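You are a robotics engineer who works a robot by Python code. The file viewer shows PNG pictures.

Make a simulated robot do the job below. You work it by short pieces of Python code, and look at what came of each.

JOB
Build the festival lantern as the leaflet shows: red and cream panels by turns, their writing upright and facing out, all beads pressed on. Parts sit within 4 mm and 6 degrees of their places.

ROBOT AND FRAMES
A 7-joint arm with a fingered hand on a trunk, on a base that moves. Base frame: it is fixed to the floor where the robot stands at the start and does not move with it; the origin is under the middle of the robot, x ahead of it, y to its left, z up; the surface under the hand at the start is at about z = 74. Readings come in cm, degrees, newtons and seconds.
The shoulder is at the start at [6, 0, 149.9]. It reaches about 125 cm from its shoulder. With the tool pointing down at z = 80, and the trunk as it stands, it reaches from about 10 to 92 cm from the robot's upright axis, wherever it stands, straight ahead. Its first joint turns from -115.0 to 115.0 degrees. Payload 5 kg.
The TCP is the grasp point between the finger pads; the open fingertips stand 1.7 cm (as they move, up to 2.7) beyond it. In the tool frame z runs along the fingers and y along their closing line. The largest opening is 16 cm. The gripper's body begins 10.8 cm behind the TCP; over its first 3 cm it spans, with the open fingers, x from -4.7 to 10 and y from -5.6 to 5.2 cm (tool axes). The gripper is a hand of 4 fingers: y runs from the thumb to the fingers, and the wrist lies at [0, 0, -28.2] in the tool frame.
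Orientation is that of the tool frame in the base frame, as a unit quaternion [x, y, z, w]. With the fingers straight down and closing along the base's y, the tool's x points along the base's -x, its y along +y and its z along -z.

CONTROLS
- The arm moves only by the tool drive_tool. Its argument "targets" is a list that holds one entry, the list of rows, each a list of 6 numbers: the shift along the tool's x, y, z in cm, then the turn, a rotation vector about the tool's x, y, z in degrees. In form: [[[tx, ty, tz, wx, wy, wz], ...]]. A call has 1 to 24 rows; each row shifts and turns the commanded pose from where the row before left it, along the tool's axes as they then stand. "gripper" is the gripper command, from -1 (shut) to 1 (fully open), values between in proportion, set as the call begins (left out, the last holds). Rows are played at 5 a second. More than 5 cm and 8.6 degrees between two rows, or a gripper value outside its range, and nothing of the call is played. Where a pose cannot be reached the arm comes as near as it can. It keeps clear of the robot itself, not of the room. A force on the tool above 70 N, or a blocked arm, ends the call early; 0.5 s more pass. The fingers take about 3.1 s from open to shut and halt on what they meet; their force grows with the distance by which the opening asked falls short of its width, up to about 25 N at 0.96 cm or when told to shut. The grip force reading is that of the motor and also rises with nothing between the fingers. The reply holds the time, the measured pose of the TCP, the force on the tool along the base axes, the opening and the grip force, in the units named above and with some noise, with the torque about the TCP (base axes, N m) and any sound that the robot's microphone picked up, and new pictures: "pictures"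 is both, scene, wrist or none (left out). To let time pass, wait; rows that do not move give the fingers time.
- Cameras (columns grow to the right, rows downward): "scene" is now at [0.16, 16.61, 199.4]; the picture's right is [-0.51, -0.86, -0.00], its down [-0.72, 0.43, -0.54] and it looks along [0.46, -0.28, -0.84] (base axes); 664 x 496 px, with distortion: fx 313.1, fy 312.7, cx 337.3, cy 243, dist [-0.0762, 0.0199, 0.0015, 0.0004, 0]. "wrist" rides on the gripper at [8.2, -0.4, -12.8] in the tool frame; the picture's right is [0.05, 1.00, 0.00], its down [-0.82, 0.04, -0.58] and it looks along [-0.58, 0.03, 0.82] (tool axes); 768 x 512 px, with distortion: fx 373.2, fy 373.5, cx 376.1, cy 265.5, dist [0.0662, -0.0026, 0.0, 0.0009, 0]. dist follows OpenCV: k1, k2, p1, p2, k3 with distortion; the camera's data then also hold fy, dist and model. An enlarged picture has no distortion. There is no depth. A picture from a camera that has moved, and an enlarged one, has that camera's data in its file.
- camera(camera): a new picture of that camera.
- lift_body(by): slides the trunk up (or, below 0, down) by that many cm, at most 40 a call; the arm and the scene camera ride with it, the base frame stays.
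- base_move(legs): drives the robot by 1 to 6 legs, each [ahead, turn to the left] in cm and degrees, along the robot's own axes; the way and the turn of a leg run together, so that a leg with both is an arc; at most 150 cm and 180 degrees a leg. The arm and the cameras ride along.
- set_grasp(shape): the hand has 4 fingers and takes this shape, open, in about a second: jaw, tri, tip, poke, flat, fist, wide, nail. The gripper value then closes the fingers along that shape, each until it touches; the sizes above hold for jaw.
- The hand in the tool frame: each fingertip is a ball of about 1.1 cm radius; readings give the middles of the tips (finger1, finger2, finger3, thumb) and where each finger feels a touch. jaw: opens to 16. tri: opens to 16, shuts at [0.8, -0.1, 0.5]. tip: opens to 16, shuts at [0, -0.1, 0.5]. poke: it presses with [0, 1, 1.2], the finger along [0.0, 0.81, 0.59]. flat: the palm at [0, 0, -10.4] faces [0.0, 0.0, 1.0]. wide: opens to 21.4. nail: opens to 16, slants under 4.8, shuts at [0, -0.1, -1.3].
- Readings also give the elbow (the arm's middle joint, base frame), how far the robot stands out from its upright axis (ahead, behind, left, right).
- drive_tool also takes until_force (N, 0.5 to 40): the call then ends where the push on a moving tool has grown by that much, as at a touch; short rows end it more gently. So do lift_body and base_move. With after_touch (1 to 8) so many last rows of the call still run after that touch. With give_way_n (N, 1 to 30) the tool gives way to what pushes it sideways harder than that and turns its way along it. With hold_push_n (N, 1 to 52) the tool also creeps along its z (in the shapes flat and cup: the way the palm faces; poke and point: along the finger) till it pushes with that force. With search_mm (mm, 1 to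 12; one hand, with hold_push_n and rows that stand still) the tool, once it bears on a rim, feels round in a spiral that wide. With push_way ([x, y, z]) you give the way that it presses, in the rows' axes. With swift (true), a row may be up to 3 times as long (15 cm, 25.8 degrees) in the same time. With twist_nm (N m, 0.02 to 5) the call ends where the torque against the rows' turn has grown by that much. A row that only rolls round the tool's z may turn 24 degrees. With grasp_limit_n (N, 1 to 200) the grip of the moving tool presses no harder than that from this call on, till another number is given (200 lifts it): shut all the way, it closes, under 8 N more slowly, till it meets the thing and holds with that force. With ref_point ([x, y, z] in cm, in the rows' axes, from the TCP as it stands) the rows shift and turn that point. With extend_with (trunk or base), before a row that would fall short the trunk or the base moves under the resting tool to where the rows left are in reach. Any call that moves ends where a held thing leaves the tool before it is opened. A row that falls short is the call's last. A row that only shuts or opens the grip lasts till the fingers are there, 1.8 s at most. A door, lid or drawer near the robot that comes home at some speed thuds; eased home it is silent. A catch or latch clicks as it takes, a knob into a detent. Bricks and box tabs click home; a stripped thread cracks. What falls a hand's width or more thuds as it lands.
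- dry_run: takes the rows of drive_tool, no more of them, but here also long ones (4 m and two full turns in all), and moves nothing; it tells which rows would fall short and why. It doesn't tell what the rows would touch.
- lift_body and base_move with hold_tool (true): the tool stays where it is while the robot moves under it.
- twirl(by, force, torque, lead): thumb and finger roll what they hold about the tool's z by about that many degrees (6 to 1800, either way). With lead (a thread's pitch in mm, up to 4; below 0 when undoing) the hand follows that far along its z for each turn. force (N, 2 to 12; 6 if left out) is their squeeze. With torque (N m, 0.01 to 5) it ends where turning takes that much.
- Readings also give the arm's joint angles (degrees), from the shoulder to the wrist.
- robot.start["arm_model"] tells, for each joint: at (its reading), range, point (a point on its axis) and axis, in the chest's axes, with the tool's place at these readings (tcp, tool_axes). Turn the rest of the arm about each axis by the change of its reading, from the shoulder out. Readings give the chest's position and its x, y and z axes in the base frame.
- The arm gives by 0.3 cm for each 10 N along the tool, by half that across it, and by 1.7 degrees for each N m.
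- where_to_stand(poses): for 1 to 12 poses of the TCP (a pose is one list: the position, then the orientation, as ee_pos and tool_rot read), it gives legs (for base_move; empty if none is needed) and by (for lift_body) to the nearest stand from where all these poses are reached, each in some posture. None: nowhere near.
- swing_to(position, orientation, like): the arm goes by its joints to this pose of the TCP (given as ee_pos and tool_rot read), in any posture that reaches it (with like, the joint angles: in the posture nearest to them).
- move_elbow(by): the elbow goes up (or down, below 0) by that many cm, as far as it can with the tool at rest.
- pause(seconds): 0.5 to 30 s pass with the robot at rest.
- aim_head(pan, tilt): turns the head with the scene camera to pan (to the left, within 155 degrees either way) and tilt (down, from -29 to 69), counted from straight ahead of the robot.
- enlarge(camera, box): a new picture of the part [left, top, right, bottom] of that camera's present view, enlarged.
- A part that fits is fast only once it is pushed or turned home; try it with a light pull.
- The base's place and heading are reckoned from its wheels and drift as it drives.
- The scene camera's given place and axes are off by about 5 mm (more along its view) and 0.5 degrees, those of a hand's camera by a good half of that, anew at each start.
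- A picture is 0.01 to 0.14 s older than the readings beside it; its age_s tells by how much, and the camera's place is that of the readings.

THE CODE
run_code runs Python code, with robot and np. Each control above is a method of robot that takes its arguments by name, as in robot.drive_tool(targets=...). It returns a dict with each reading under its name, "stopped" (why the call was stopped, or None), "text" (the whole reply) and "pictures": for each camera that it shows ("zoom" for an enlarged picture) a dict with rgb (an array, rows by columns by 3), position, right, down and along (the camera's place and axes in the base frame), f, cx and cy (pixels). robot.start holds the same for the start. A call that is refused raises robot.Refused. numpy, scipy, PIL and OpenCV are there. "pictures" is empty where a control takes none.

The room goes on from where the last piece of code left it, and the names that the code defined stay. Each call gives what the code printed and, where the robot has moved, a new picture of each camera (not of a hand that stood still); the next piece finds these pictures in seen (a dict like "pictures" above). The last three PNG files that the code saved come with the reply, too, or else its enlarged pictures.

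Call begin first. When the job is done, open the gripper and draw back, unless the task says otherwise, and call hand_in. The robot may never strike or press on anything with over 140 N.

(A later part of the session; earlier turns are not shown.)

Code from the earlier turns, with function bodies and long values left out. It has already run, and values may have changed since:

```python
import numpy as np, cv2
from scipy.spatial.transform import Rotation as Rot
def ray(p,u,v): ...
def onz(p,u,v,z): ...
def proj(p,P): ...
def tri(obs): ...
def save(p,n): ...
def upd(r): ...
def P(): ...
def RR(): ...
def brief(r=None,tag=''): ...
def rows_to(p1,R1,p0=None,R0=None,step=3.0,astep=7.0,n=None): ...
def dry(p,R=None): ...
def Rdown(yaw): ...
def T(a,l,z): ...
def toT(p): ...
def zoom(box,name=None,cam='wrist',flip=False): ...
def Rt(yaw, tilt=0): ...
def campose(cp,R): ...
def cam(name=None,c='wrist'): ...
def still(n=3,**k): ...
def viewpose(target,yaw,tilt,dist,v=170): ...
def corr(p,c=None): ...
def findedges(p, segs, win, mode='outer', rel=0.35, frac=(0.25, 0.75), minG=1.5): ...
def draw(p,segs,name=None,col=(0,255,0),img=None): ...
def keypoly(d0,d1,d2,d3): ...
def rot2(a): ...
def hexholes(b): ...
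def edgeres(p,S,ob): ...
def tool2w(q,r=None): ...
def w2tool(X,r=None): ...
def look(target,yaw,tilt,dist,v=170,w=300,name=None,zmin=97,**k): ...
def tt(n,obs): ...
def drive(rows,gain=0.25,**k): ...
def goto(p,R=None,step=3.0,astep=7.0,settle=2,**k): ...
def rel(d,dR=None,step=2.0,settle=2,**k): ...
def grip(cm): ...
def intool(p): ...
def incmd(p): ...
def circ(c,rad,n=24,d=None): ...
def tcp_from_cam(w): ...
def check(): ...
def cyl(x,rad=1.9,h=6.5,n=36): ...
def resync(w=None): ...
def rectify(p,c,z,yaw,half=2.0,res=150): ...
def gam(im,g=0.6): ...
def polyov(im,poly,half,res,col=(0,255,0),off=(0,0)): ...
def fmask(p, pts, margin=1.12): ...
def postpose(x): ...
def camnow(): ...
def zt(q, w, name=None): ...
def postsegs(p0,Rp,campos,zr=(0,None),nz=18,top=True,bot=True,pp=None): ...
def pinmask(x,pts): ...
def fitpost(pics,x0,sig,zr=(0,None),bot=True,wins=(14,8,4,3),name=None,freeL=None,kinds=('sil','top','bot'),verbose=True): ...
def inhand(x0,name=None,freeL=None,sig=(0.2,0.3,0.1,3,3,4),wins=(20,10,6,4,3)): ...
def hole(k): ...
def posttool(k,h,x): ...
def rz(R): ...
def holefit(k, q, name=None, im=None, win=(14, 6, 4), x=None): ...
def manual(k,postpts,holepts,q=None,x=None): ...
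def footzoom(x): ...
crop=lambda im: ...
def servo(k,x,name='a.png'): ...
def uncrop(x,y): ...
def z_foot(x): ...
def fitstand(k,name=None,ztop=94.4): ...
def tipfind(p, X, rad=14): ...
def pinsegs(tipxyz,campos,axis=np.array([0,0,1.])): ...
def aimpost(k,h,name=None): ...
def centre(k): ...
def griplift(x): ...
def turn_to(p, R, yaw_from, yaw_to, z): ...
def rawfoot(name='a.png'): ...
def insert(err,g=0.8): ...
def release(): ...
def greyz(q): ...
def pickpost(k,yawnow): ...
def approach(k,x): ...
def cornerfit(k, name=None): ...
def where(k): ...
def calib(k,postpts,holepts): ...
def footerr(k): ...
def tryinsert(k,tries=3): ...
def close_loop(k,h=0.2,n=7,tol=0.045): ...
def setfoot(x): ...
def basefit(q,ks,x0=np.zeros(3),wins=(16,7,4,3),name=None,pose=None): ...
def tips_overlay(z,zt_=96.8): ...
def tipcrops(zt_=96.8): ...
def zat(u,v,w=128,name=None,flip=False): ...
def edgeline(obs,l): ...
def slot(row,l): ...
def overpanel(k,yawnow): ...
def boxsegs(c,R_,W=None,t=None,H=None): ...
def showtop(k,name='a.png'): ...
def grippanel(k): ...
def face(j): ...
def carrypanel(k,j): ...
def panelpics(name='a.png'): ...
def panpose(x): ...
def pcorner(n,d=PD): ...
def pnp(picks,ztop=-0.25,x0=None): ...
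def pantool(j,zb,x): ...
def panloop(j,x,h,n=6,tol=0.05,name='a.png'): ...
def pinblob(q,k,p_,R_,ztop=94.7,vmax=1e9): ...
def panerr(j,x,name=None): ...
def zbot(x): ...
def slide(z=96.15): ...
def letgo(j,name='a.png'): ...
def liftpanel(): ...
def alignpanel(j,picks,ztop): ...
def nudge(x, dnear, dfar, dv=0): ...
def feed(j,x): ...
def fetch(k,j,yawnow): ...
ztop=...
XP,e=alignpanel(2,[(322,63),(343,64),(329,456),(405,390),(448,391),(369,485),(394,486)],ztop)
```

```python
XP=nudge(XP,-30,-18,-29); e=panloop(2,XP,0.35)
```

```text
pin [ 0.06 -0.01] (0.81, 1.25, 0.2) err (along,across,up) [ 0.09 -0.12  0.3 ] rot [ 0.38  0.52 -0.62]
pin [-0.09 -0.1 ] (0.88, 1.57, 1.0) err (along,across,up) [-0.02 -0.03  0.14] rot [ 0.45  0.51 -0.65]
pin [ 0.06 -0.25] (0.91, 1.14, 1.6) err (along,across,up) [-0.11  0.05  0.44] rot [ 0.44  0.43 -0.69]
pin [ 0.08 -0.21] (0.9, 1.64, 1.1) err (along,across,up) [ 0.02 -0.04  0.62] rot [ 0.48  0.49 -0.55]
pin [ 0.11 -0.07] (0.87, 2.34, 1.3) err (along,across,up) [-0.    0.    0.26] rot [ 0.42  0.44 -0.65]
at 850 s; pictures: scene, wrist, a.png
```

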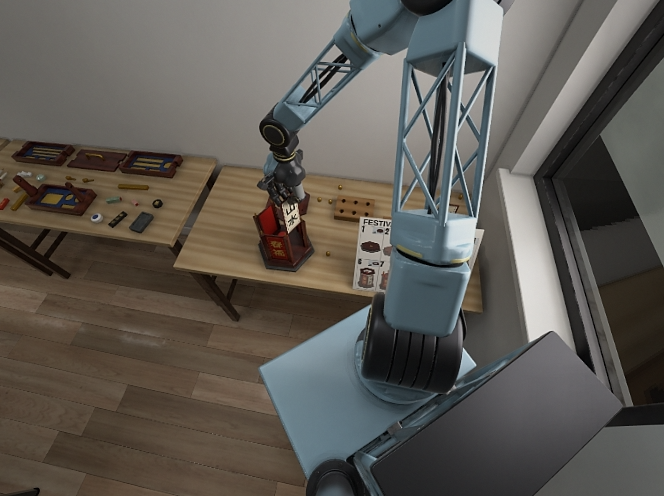

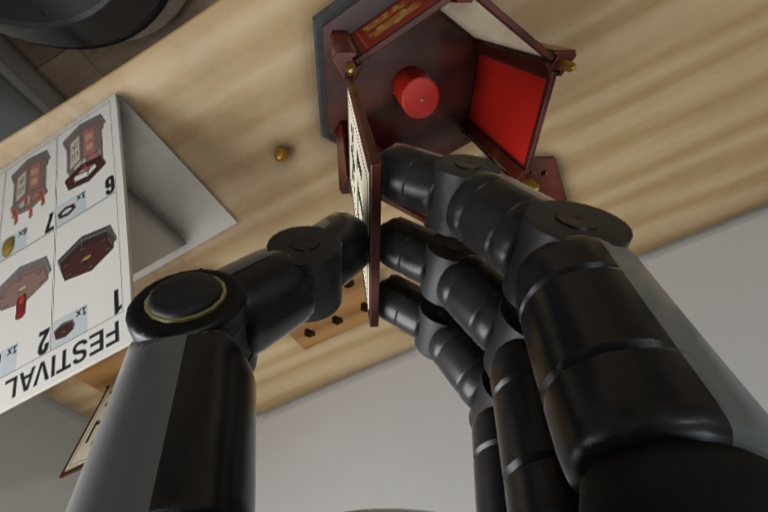

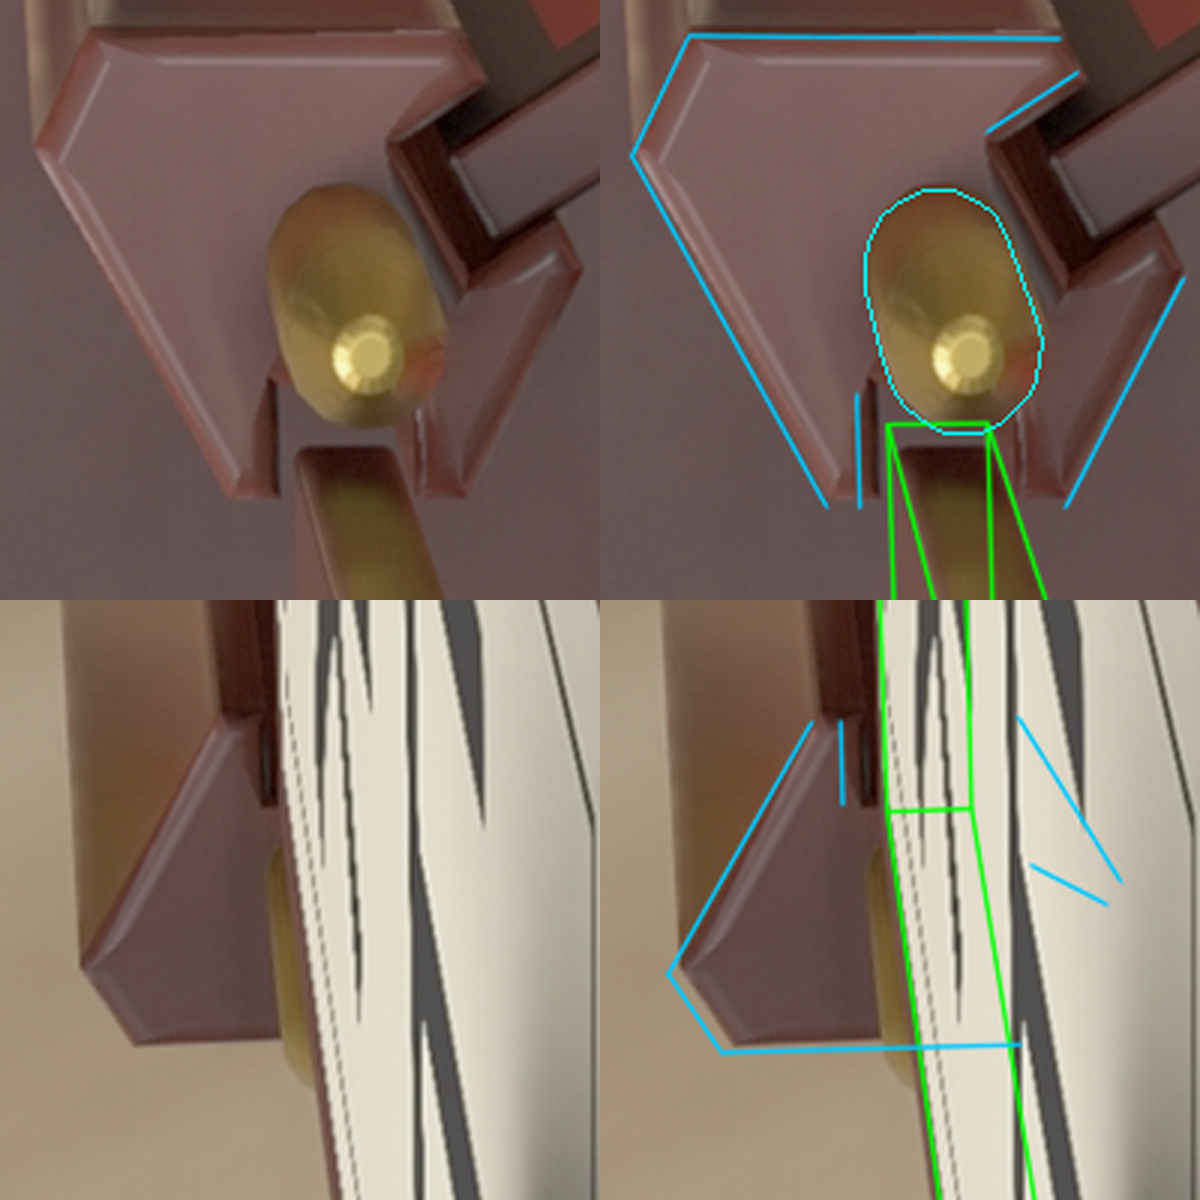

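```python
ims=[]
for i in range(4):
    r=still(2); q=intool(zat(362,90,128)); c_,Rp=panpose(XP); u=proj(q,c_+Rp.apply(pcorner('NBL'))).astype(int)
    ims.append(cv2.resize(gam(q['rgb'],0.65)[u[1]-60:u[1]+60,u[0]-45:u[0]+75],(360,360),interpolation=cv2.INTER_CUBIC)); print(r['touch'],r['grip_force'])
save(np.concatenate(ims,1),'b.png')
```

```text
[[3.0, -0.15, 0.47], [-0.02, -0.03, 0.54], [-3.1, -0.01, 0.49], [0.03, -0.39, 0.43]] 14.8
[[3.03, -0.14, 0.48], [-0.02, 0.01, 0.46], [-3.04, 0.08, 0.53], [0.0, -0.43, 0.42]] 14.8
[[3.03, -0.05, 0.41], [-0.05, -0.06, 0.5], [-3.07, 0.12, 0.49], [-0.05, -0.37, 0.48]] 15.2
[[3.02, -0.1, 0.43], [-0.05, -0.04, 0.51], [-3.07, 0.17, 0.46], [-0.04, -0.37, 0.52]] 15.0
at 852 s; pictures: scene, wrist, b.png
```

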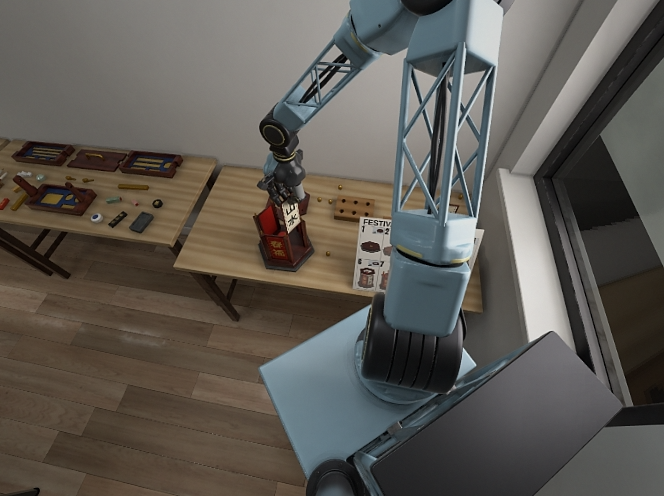

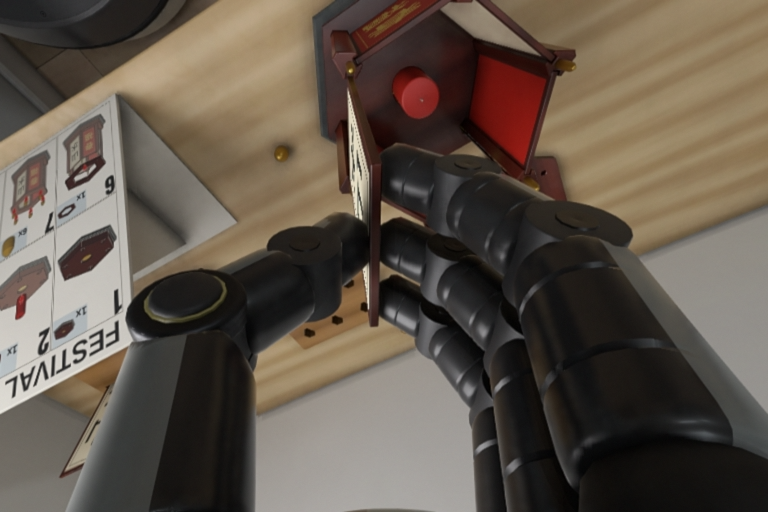

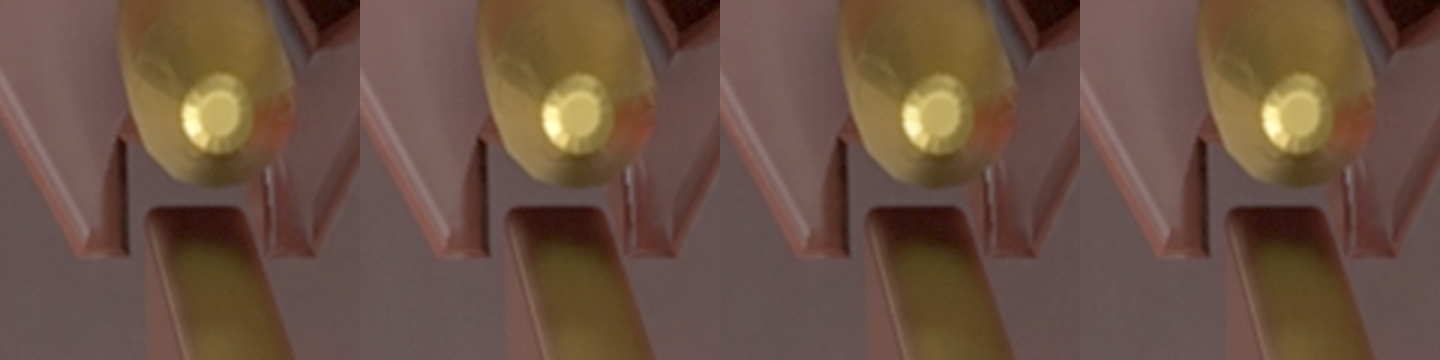

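```python
XP=nudge(XP,3,-6,28); e=panloop(2,XP,0.3)
```

```text
pin [ 0.1  -0.06] (0.92, 1.04, 1.3) err (along,across,up) [-0.13  0.    0.26] rot [ 0.45  0.07 -0.33]
pin [ 0.07 -0.05] (0.9, 2.28, 1.2) err (along,across,up) [-0.02 -0.07  0.39] rot [ 0.41  0.11 -0.2 ]
pin [ 0.06 -0.04] (0.91, 2.16, 1.6) err (along,across,up) [-0.03 -0.06  0.39] rot [ 0.41  0.11 -0.2 ]
pin [ 0.12 -0.06] (0.85, 1.25, 0.4) err (along,across,up) [0.03 0.03 0.25] rot [ 0.38  0.15 -0.32]
at 855 s; pictures: scene, wrist, a.png
```

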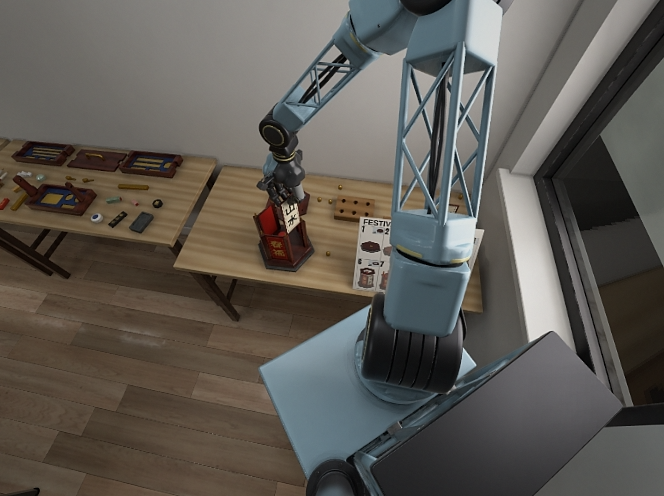

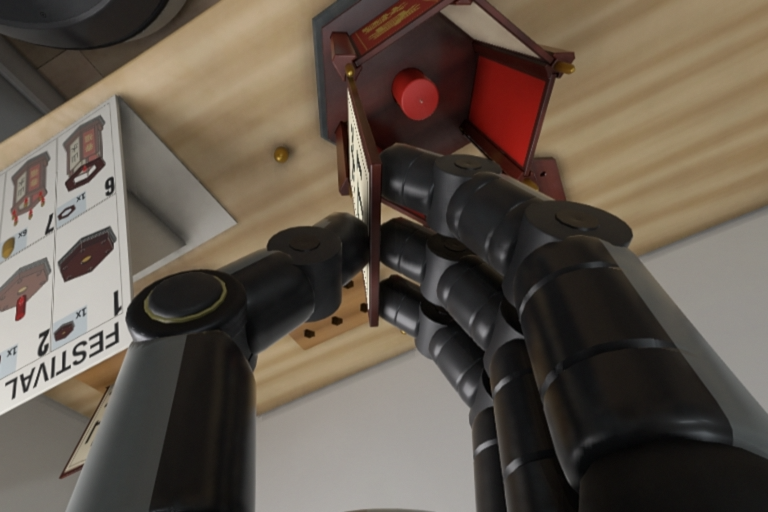

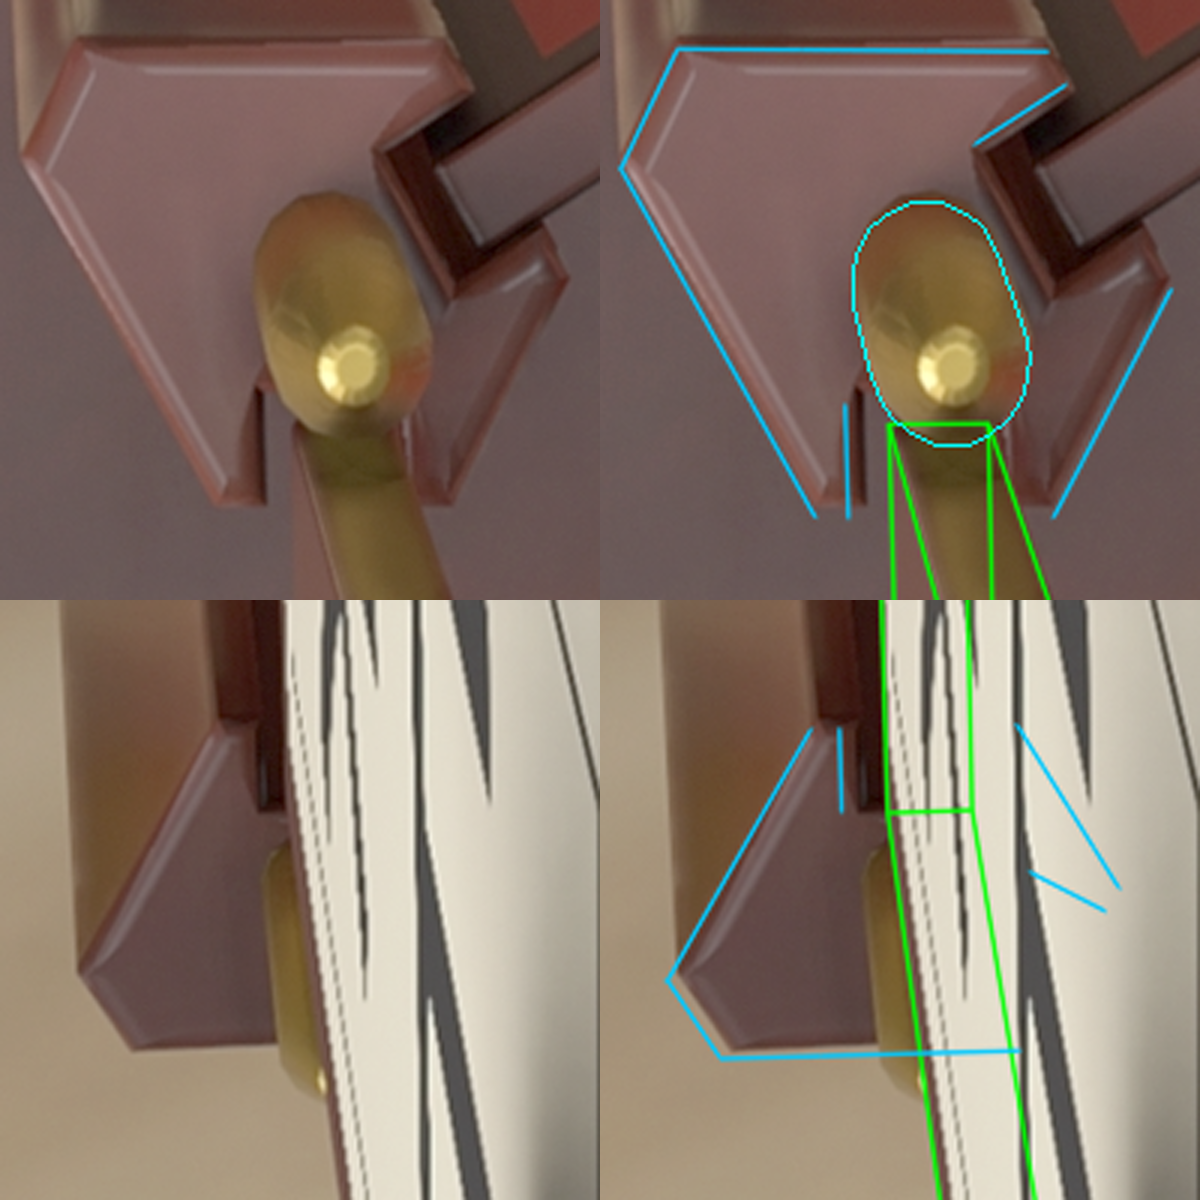

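```python
if feed(2,XP):
    if slide():
        letgo(2,'c.png')
        PQ,ztop=fetch('BR',4,22.1)
```

```text
bottom 93.44165862010846 [-0.03, 0.16, 0.45]
105.15 [0.27, -0.14, -0.15] [[3.02, -0.11, 0.46], [0.07, 0.01, 0.48], [-3.15, 0.06, 0.49], [0.03, -0.51, 0.57]]
100.17 [0.08, 0.16, -0.23] [[2.98, -0.17, 0.44], [-0.02, -0.03, 0.48], [-3.07, 0.09, 0.51], [0.02, -0.42, 0.5]]
96.18 [0.06, -0.06, 0.0] [[3.04, -0.08, 0.49], [-0.02, 0.05, 0.49], [-3.1, 0.07, 0.52], [0.03, -0.42, 0.49]]
cmd [ 73.77 -19.59  93.56] read [ 73.9  -19.69  93.45] cam [ 73.76 -19.58  93.38] rot err cam [ 0.14 -0.1   0.15] F [0.2, -0.3, -0.6] gap 3.1 0.0
[76.4, 60.6, 26.3, 93.1, -42.1, 31.7, 12.7] [ 41.77 -22.5  156.81]
corr [0.05 0.03 0.06]
[[2.89, 0.78, 0.6], [0.06, 0.8, 0.77], [-3.01, 1.08, 0.57], [0.03, -1.29, 0.34]] [[3.04, -0.11, 0.62], [0.12, -0.04, 0.57], [-3.08, 0.14, 0.57], [0.02, -0.42, 0.48]] [0.15, 0.05, -0.2] 0.01 15.1
cmd [ 73.71 -19.53  90.6 ] read [ 73.74 -19.48  90.54] cam [ 73.69 -19.55  90.57] rot err cam [ 0.02  0.11 -0.1 ] F [-0.1, 0.5, 0.6] gap 0.01 15.1
[[3.01, -0.16, 0.47], [-0.01, 0.07, 0.63], [-3.12, 0.04, 0.51], [-0.02, -0.4, 0.46]]
[46.8, 64.0, 72.2, 93.1, -59.0, 73.7, -105.2] [[2.97, 0.64, 0.56], [0.02, 0.78, 0.6], [-3.01, 1.08, 0.57], [0.03, -1.29, 0.34]] [[3.0, -0.1, 0.53], [0.04, 0.02, 0.54], [-3.05, 0.14, 0.43], [0.05, -0.33, 0.58]]
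ztop -0.33197326832930685
at 927 s; pictures: scene, wrist, c.png, b.png, a.png
```

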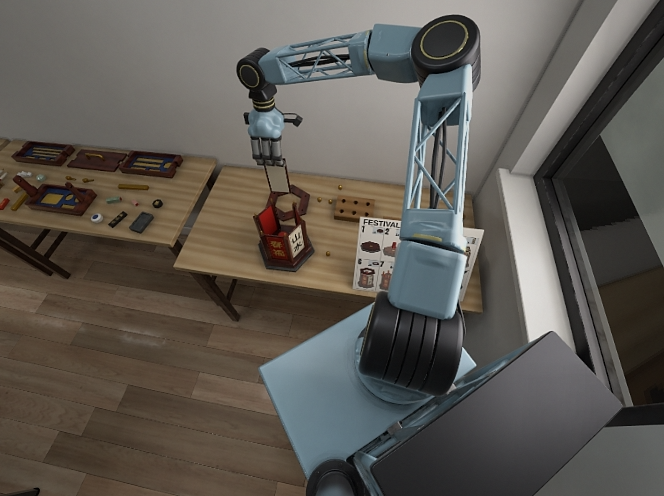

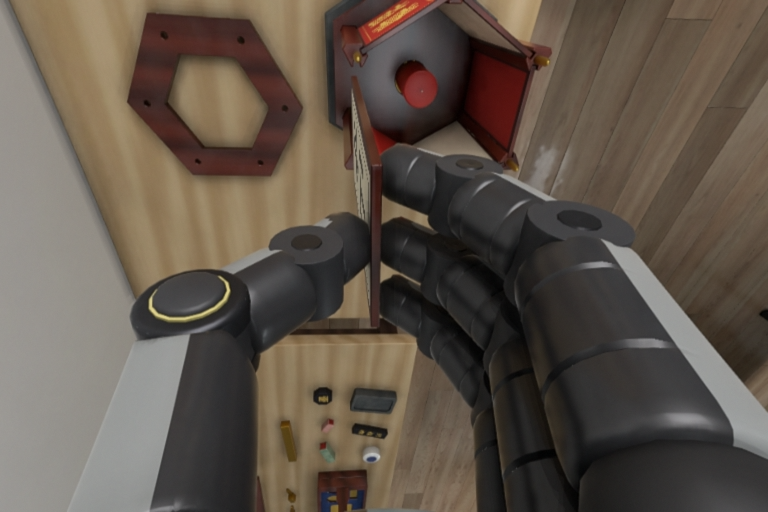

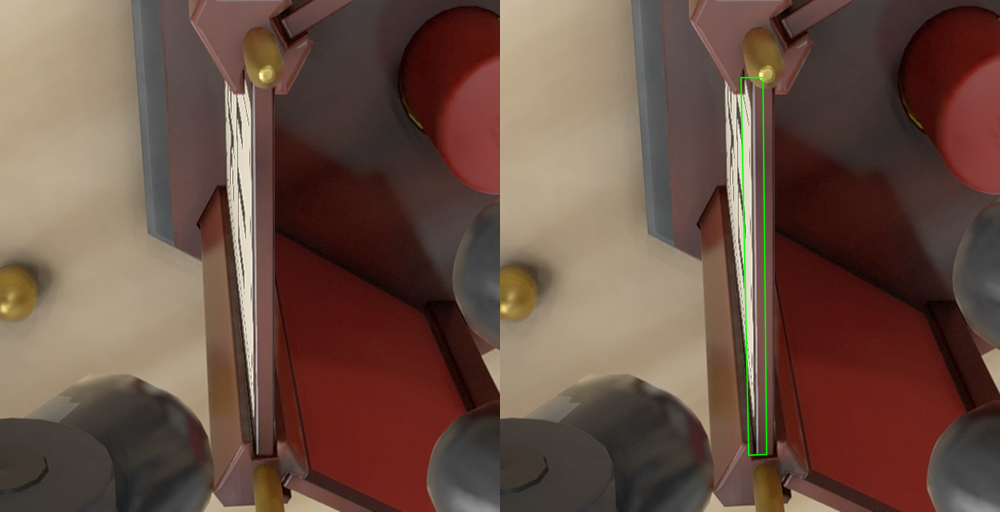

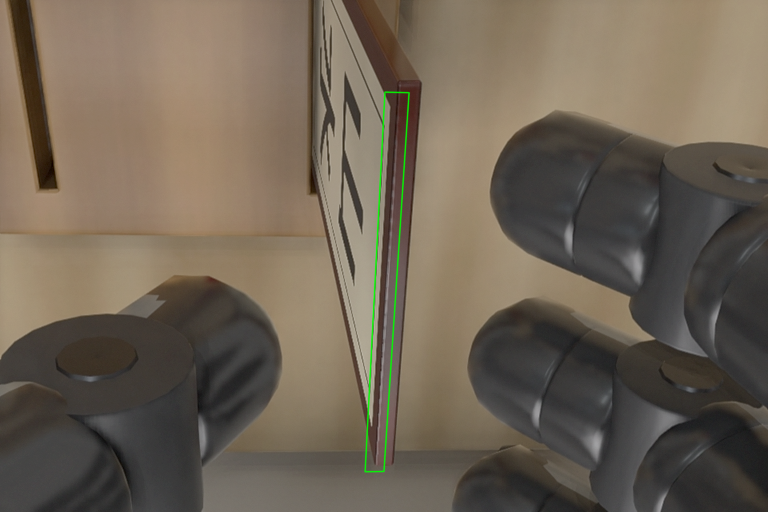

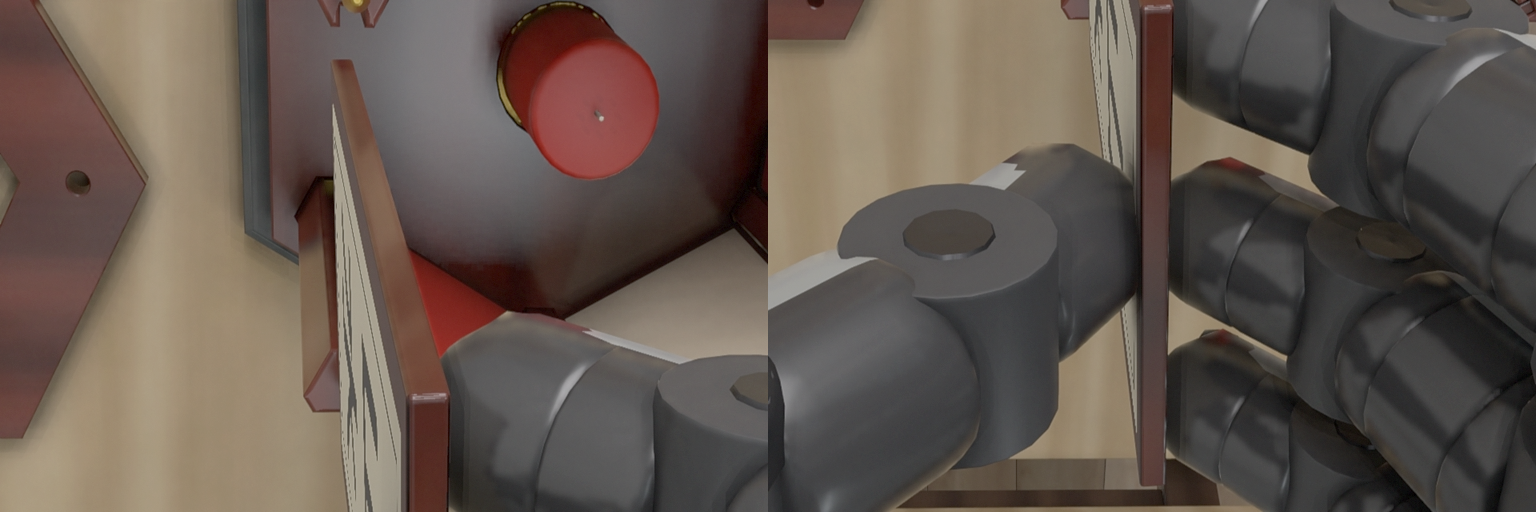

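```python
XP,e=alignpanel(4,[(331,59),(351,60),(341,452),(407,394),(450,395),(373,486),(397,487)],ztop)
```

```text
[ 0.02 -0.07 -0.47  0.86  0.29 -1.96] maxres 4.7
pin [ 0.09 -0.07] (0.95, 0.95, 1.1) err (along,across,up) [-0.06  0.02  2.54] rot [0.22 0.15 0.24]
pin [ 0.09 -0.08] (0.94, 0.97, 1.1) err (along,across,up) [-0.07  0.02  2.54] rot [0.22 0.15 0.24]
pin [ 0.09 -0.07] (0.94, 0.98, 1.1) err (along,across,up) [-0.06  0.02  2.54] rot [0.22 0.15 0.24]
pin [-0.05  0.05] (0.84, 0.89, 1.3) err (along,across,up) [ 0.06 -0.1   0.36] rot [0.13 0.22 0.3 ]
pin [0.13 0.15] (0.84, 0.59, 1.2) err (along,across,up) [ 0.08 -0.02  0.46] rot [0.04 0.07 0.29]
pin [-0.09  0.11] (0.92, 0.89, 1.0) err (along,across,up) [-0.01 -0.03  0.25] rot [0.04 0.18 0.26]
at 933 s; pictures: scene, wrist, a.png
```

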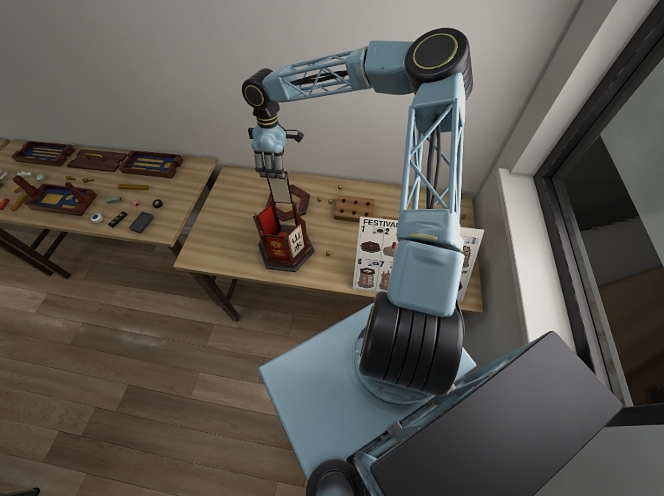

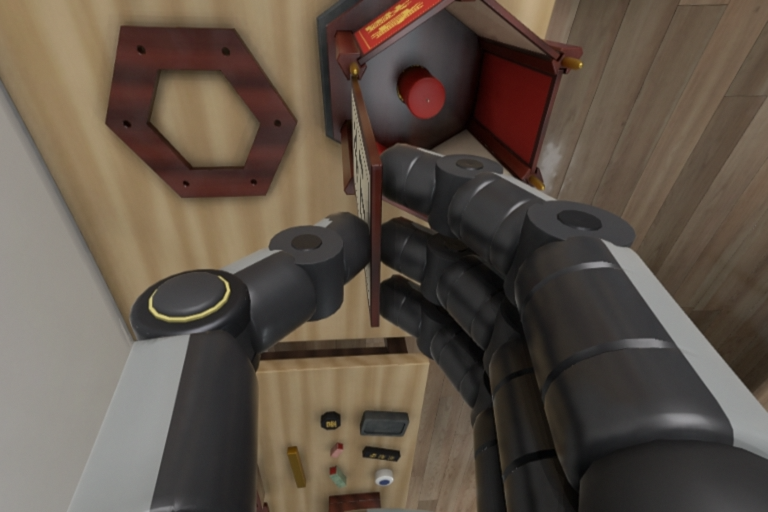

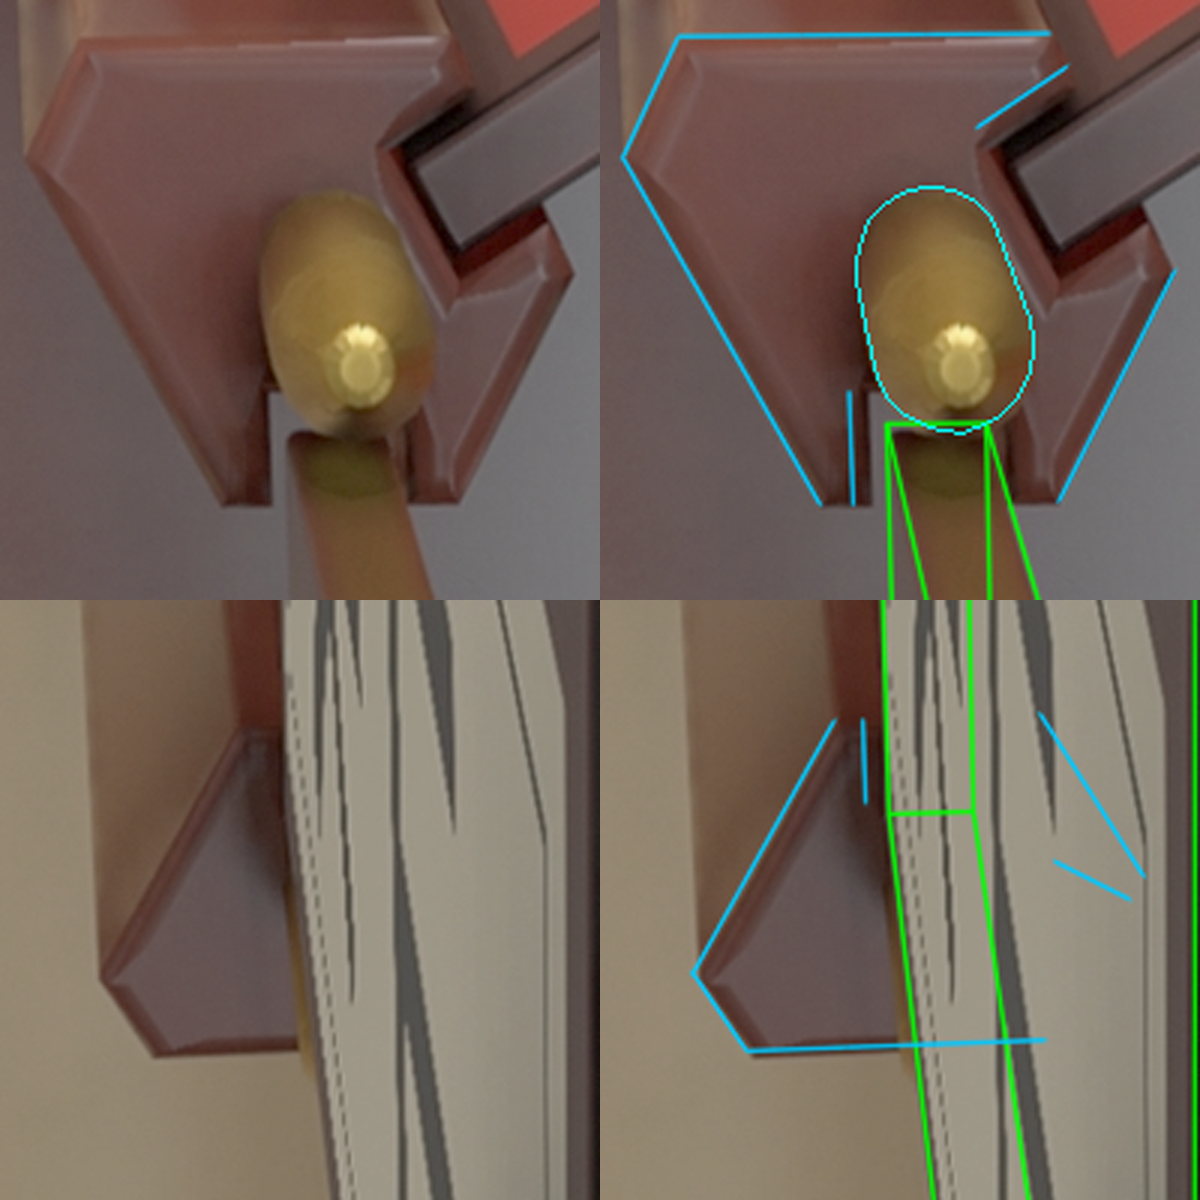

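```python
XP=nudge(XP,0,-9,4); e,er,lev=panerr(4,XP)
dR=Rot.from_rotvec([0,0,-er[2]]); rel(lev-dR.apply(lev),dR=dR,settle=3)
e=panloop(4,XP,0.3,tol=0.045,name='c.png')
if feed(4,XP):
    if slide(): letgo(4,'a.png')
```

```text
pin [-0.08  0.11] (0.92, 0.78, 0.9) err (along,across,up) [-0.02 -0.05  0.25] rot [0.11 0.15 0.55]
pin [0.12 0.07] (0.92, 0.75, 0.9) err (along,across,up) [-0.03 -0.07  0.22] rot [0.29 0.05 0.06]
pin [ 0.05 -0.07] (0.79, 0.6, 1.1) err (along,across,up) [ 0.09 -0.    0.22] rot [0.29 0.11 0.05]
pin [-0.03  0.04] (0.92, 0.65, 0.9) err (along,across,up) [-0.01  0.    0.26] rot [ 0.16  0.09 -0.01]
STOPPED/RESYNC: stopped in row 6: the force on the tool changed by as much as was asked; the commanded pose now lies on the row's line, as far along as the tool got [ 0.2   0.03  1.27 -0.14 -0.06 -0.26] []
bottom 94.69515461237248 None
at 937 s; pictures: scene, wrist, c.png, b.png
```

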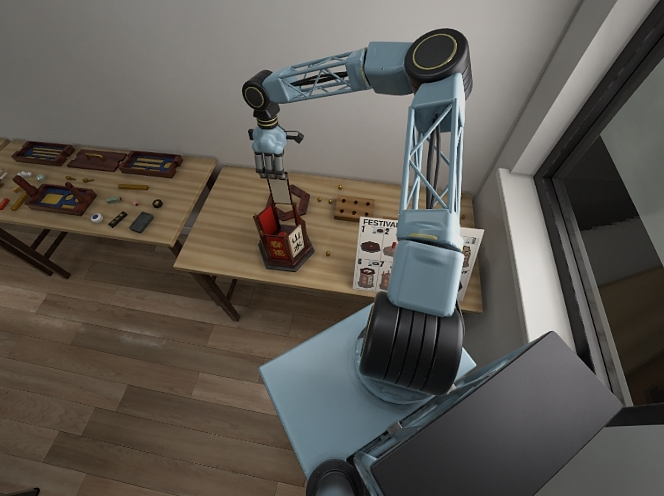

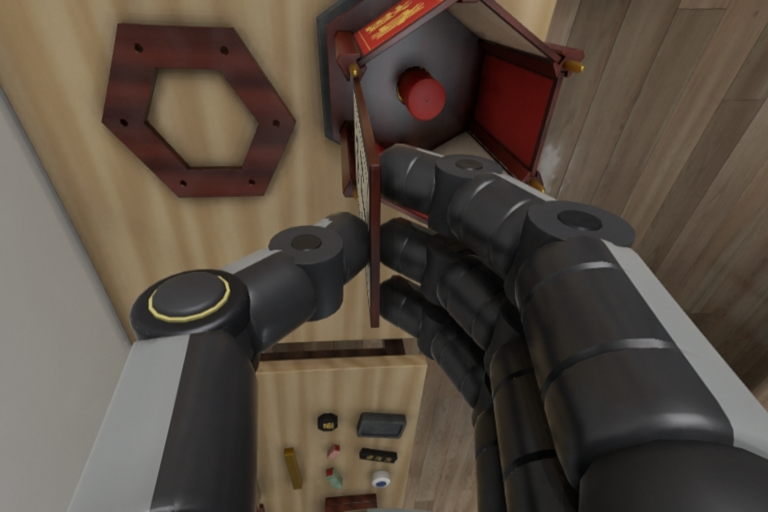

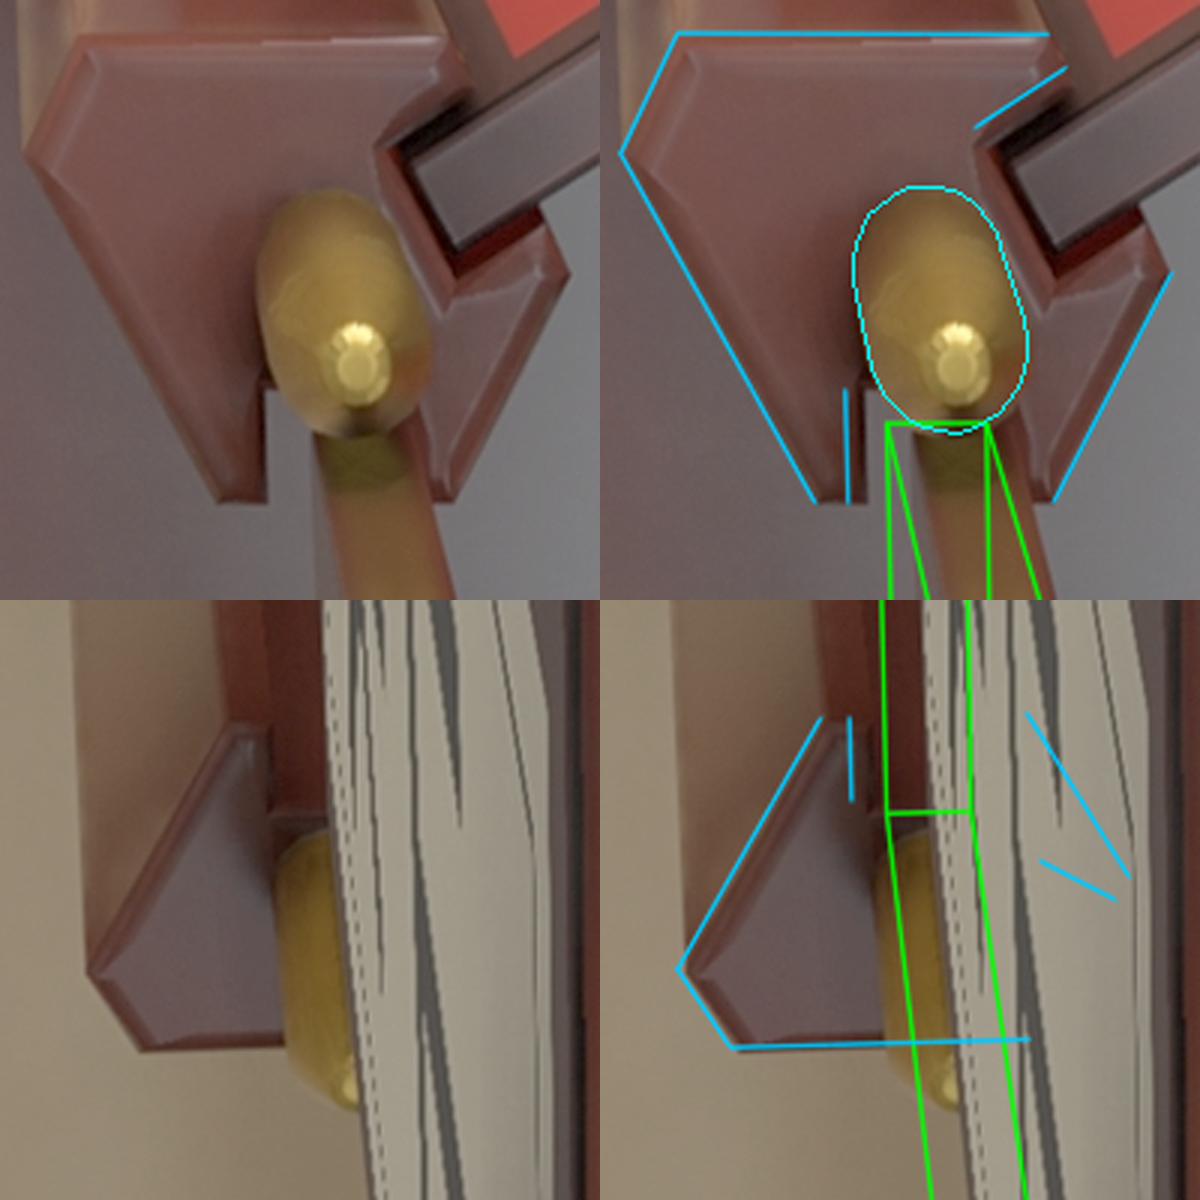

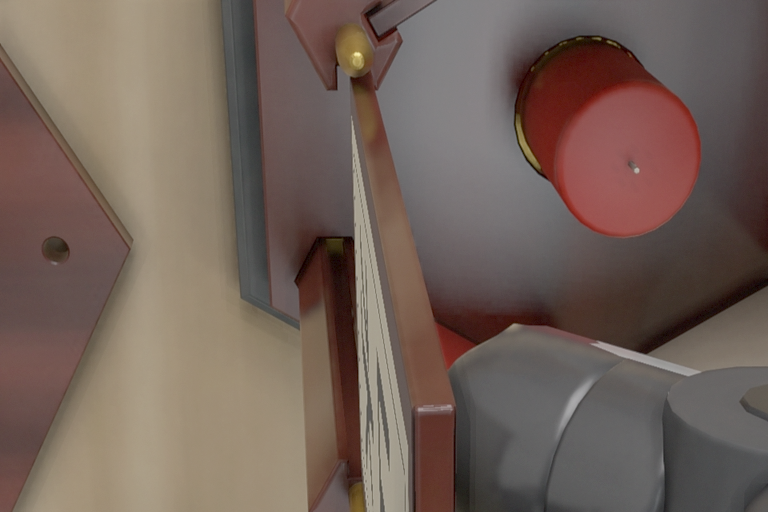

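```python
rel([0,0,0.45],settle=3)
XP=nudge(XP,24,36,0); e=panloop(4,XP,0.3,tol=0.045,name='a.png')
```

```text
pin [0.03 0.02] (0.94, 0.74, 0.7) err (along,across,up) [-0.02  0.14  0.37] rot [-0.3   0.06 -0.27]
pin [0.03 0.01] (0.95, 0.77, 0.8) err (along,across,up) [-0.02  0.12  0.37] rot [-0.3   0.06 -0.27]
pin [0.03 0.06] (0.94, 0.89, 1.3) err (along,across,up) [-0.05  0.02  0.35] rot [-0.22  0.08 -0.36]
pin [ 0.05 -0.04] (0.83, 0.59, 1.5) err (along,across,up) [ 0.04 -0.01  0.24] rot [-0.19  0.12 -0.37]
pin [ 0.05 -0.04] (0.84, 0.73, 1.3) err (along,across,up) [ 0.04 -0.01  0.24] rot [-0.18  0.12 -0.37]
at 942 s; pictures: scene, wrist, a.png
```

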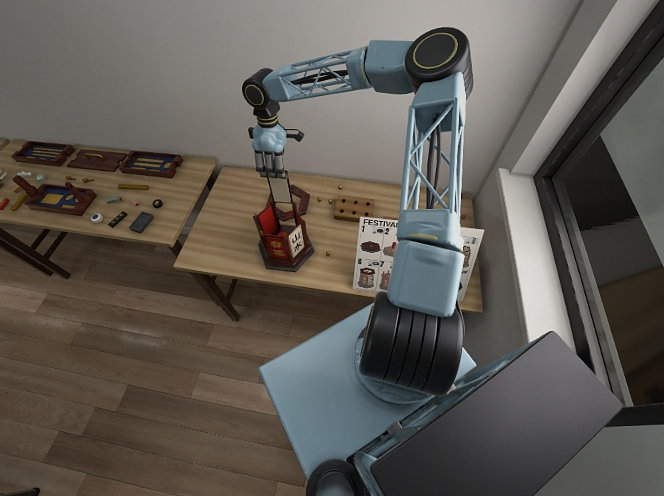

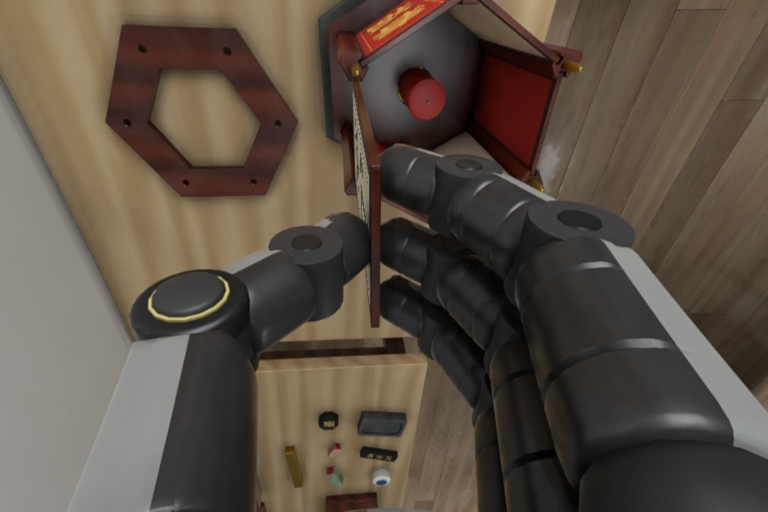

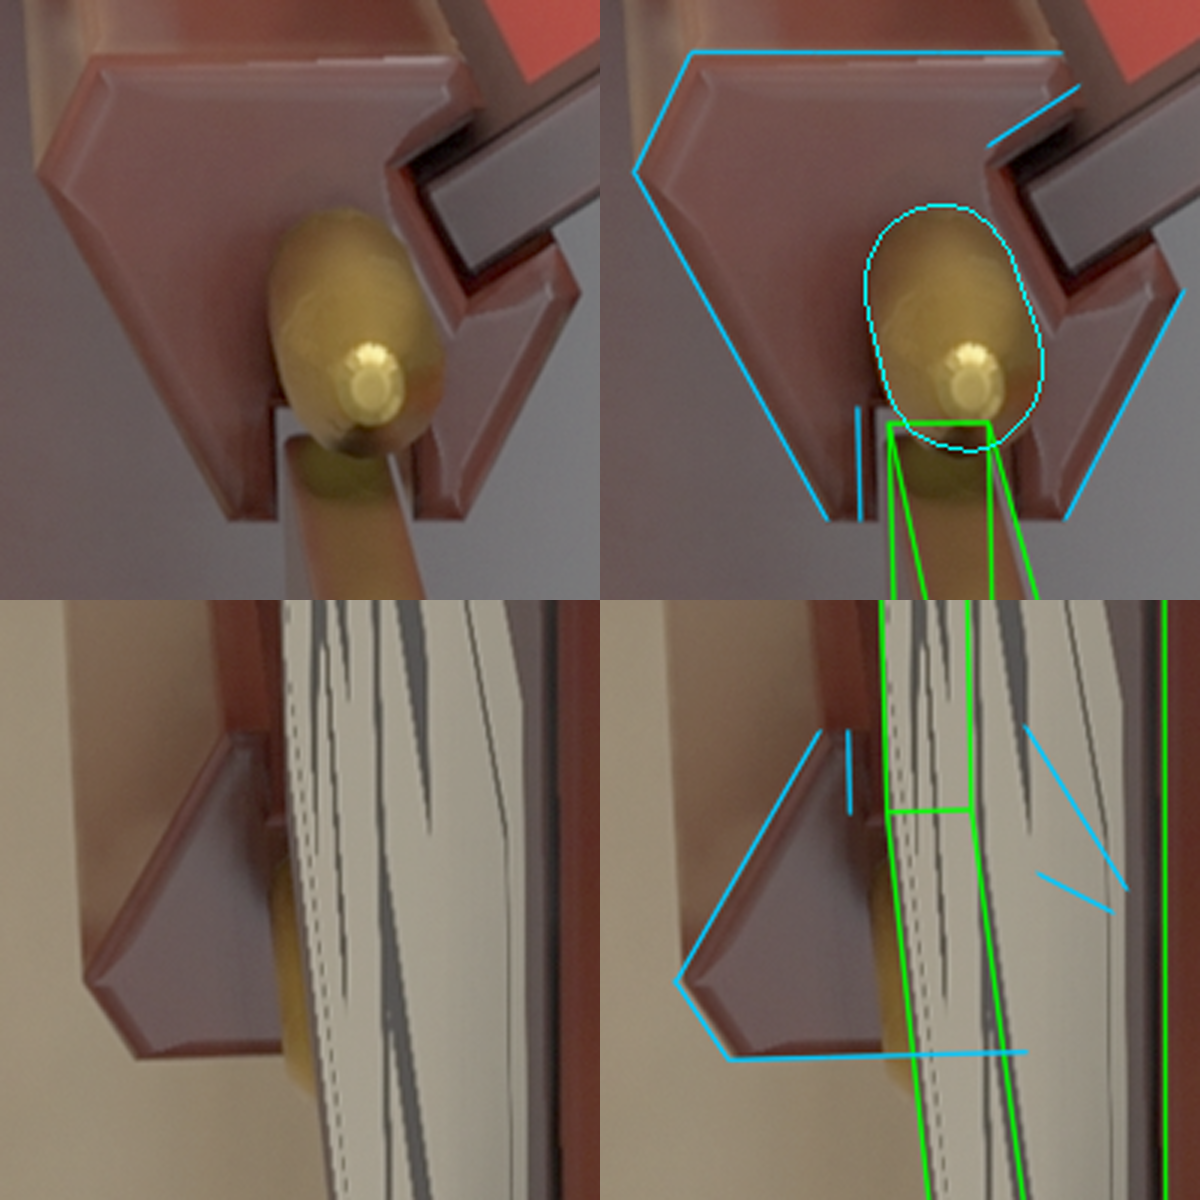

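```python
if feed(4,XP):
    if slide(): letgo(4,'a.png')
```

```text
bottom 93.44158473356617 [0.17, -0.18, -0.25]
104.92 [0.09, -0.09, -0.29] [[3.03, -0.09, 0.52], [0.01, -0.04, 0.48], [-3.14, 0.18, 0.51], [0.03, -0.45, 0.51]]
100.06 [-0.34, -0.29, -0.28] [[3.07, -0.09, 0.45], [0.03, -0.03, 0.53], [-3.14, 0.19, 0.53], [0.01, -0.45, 0.48]]
96.17 [-0.05, 0.3, -0.18] [[3.02, -0.08, 0.46], [0.04, -0.07, 0.53], [-3.02, 0.17, 0.52], [0.07, -0.45, 0.53]]
at 964 s; pictures: scene, wrist, b.png, a.png
```

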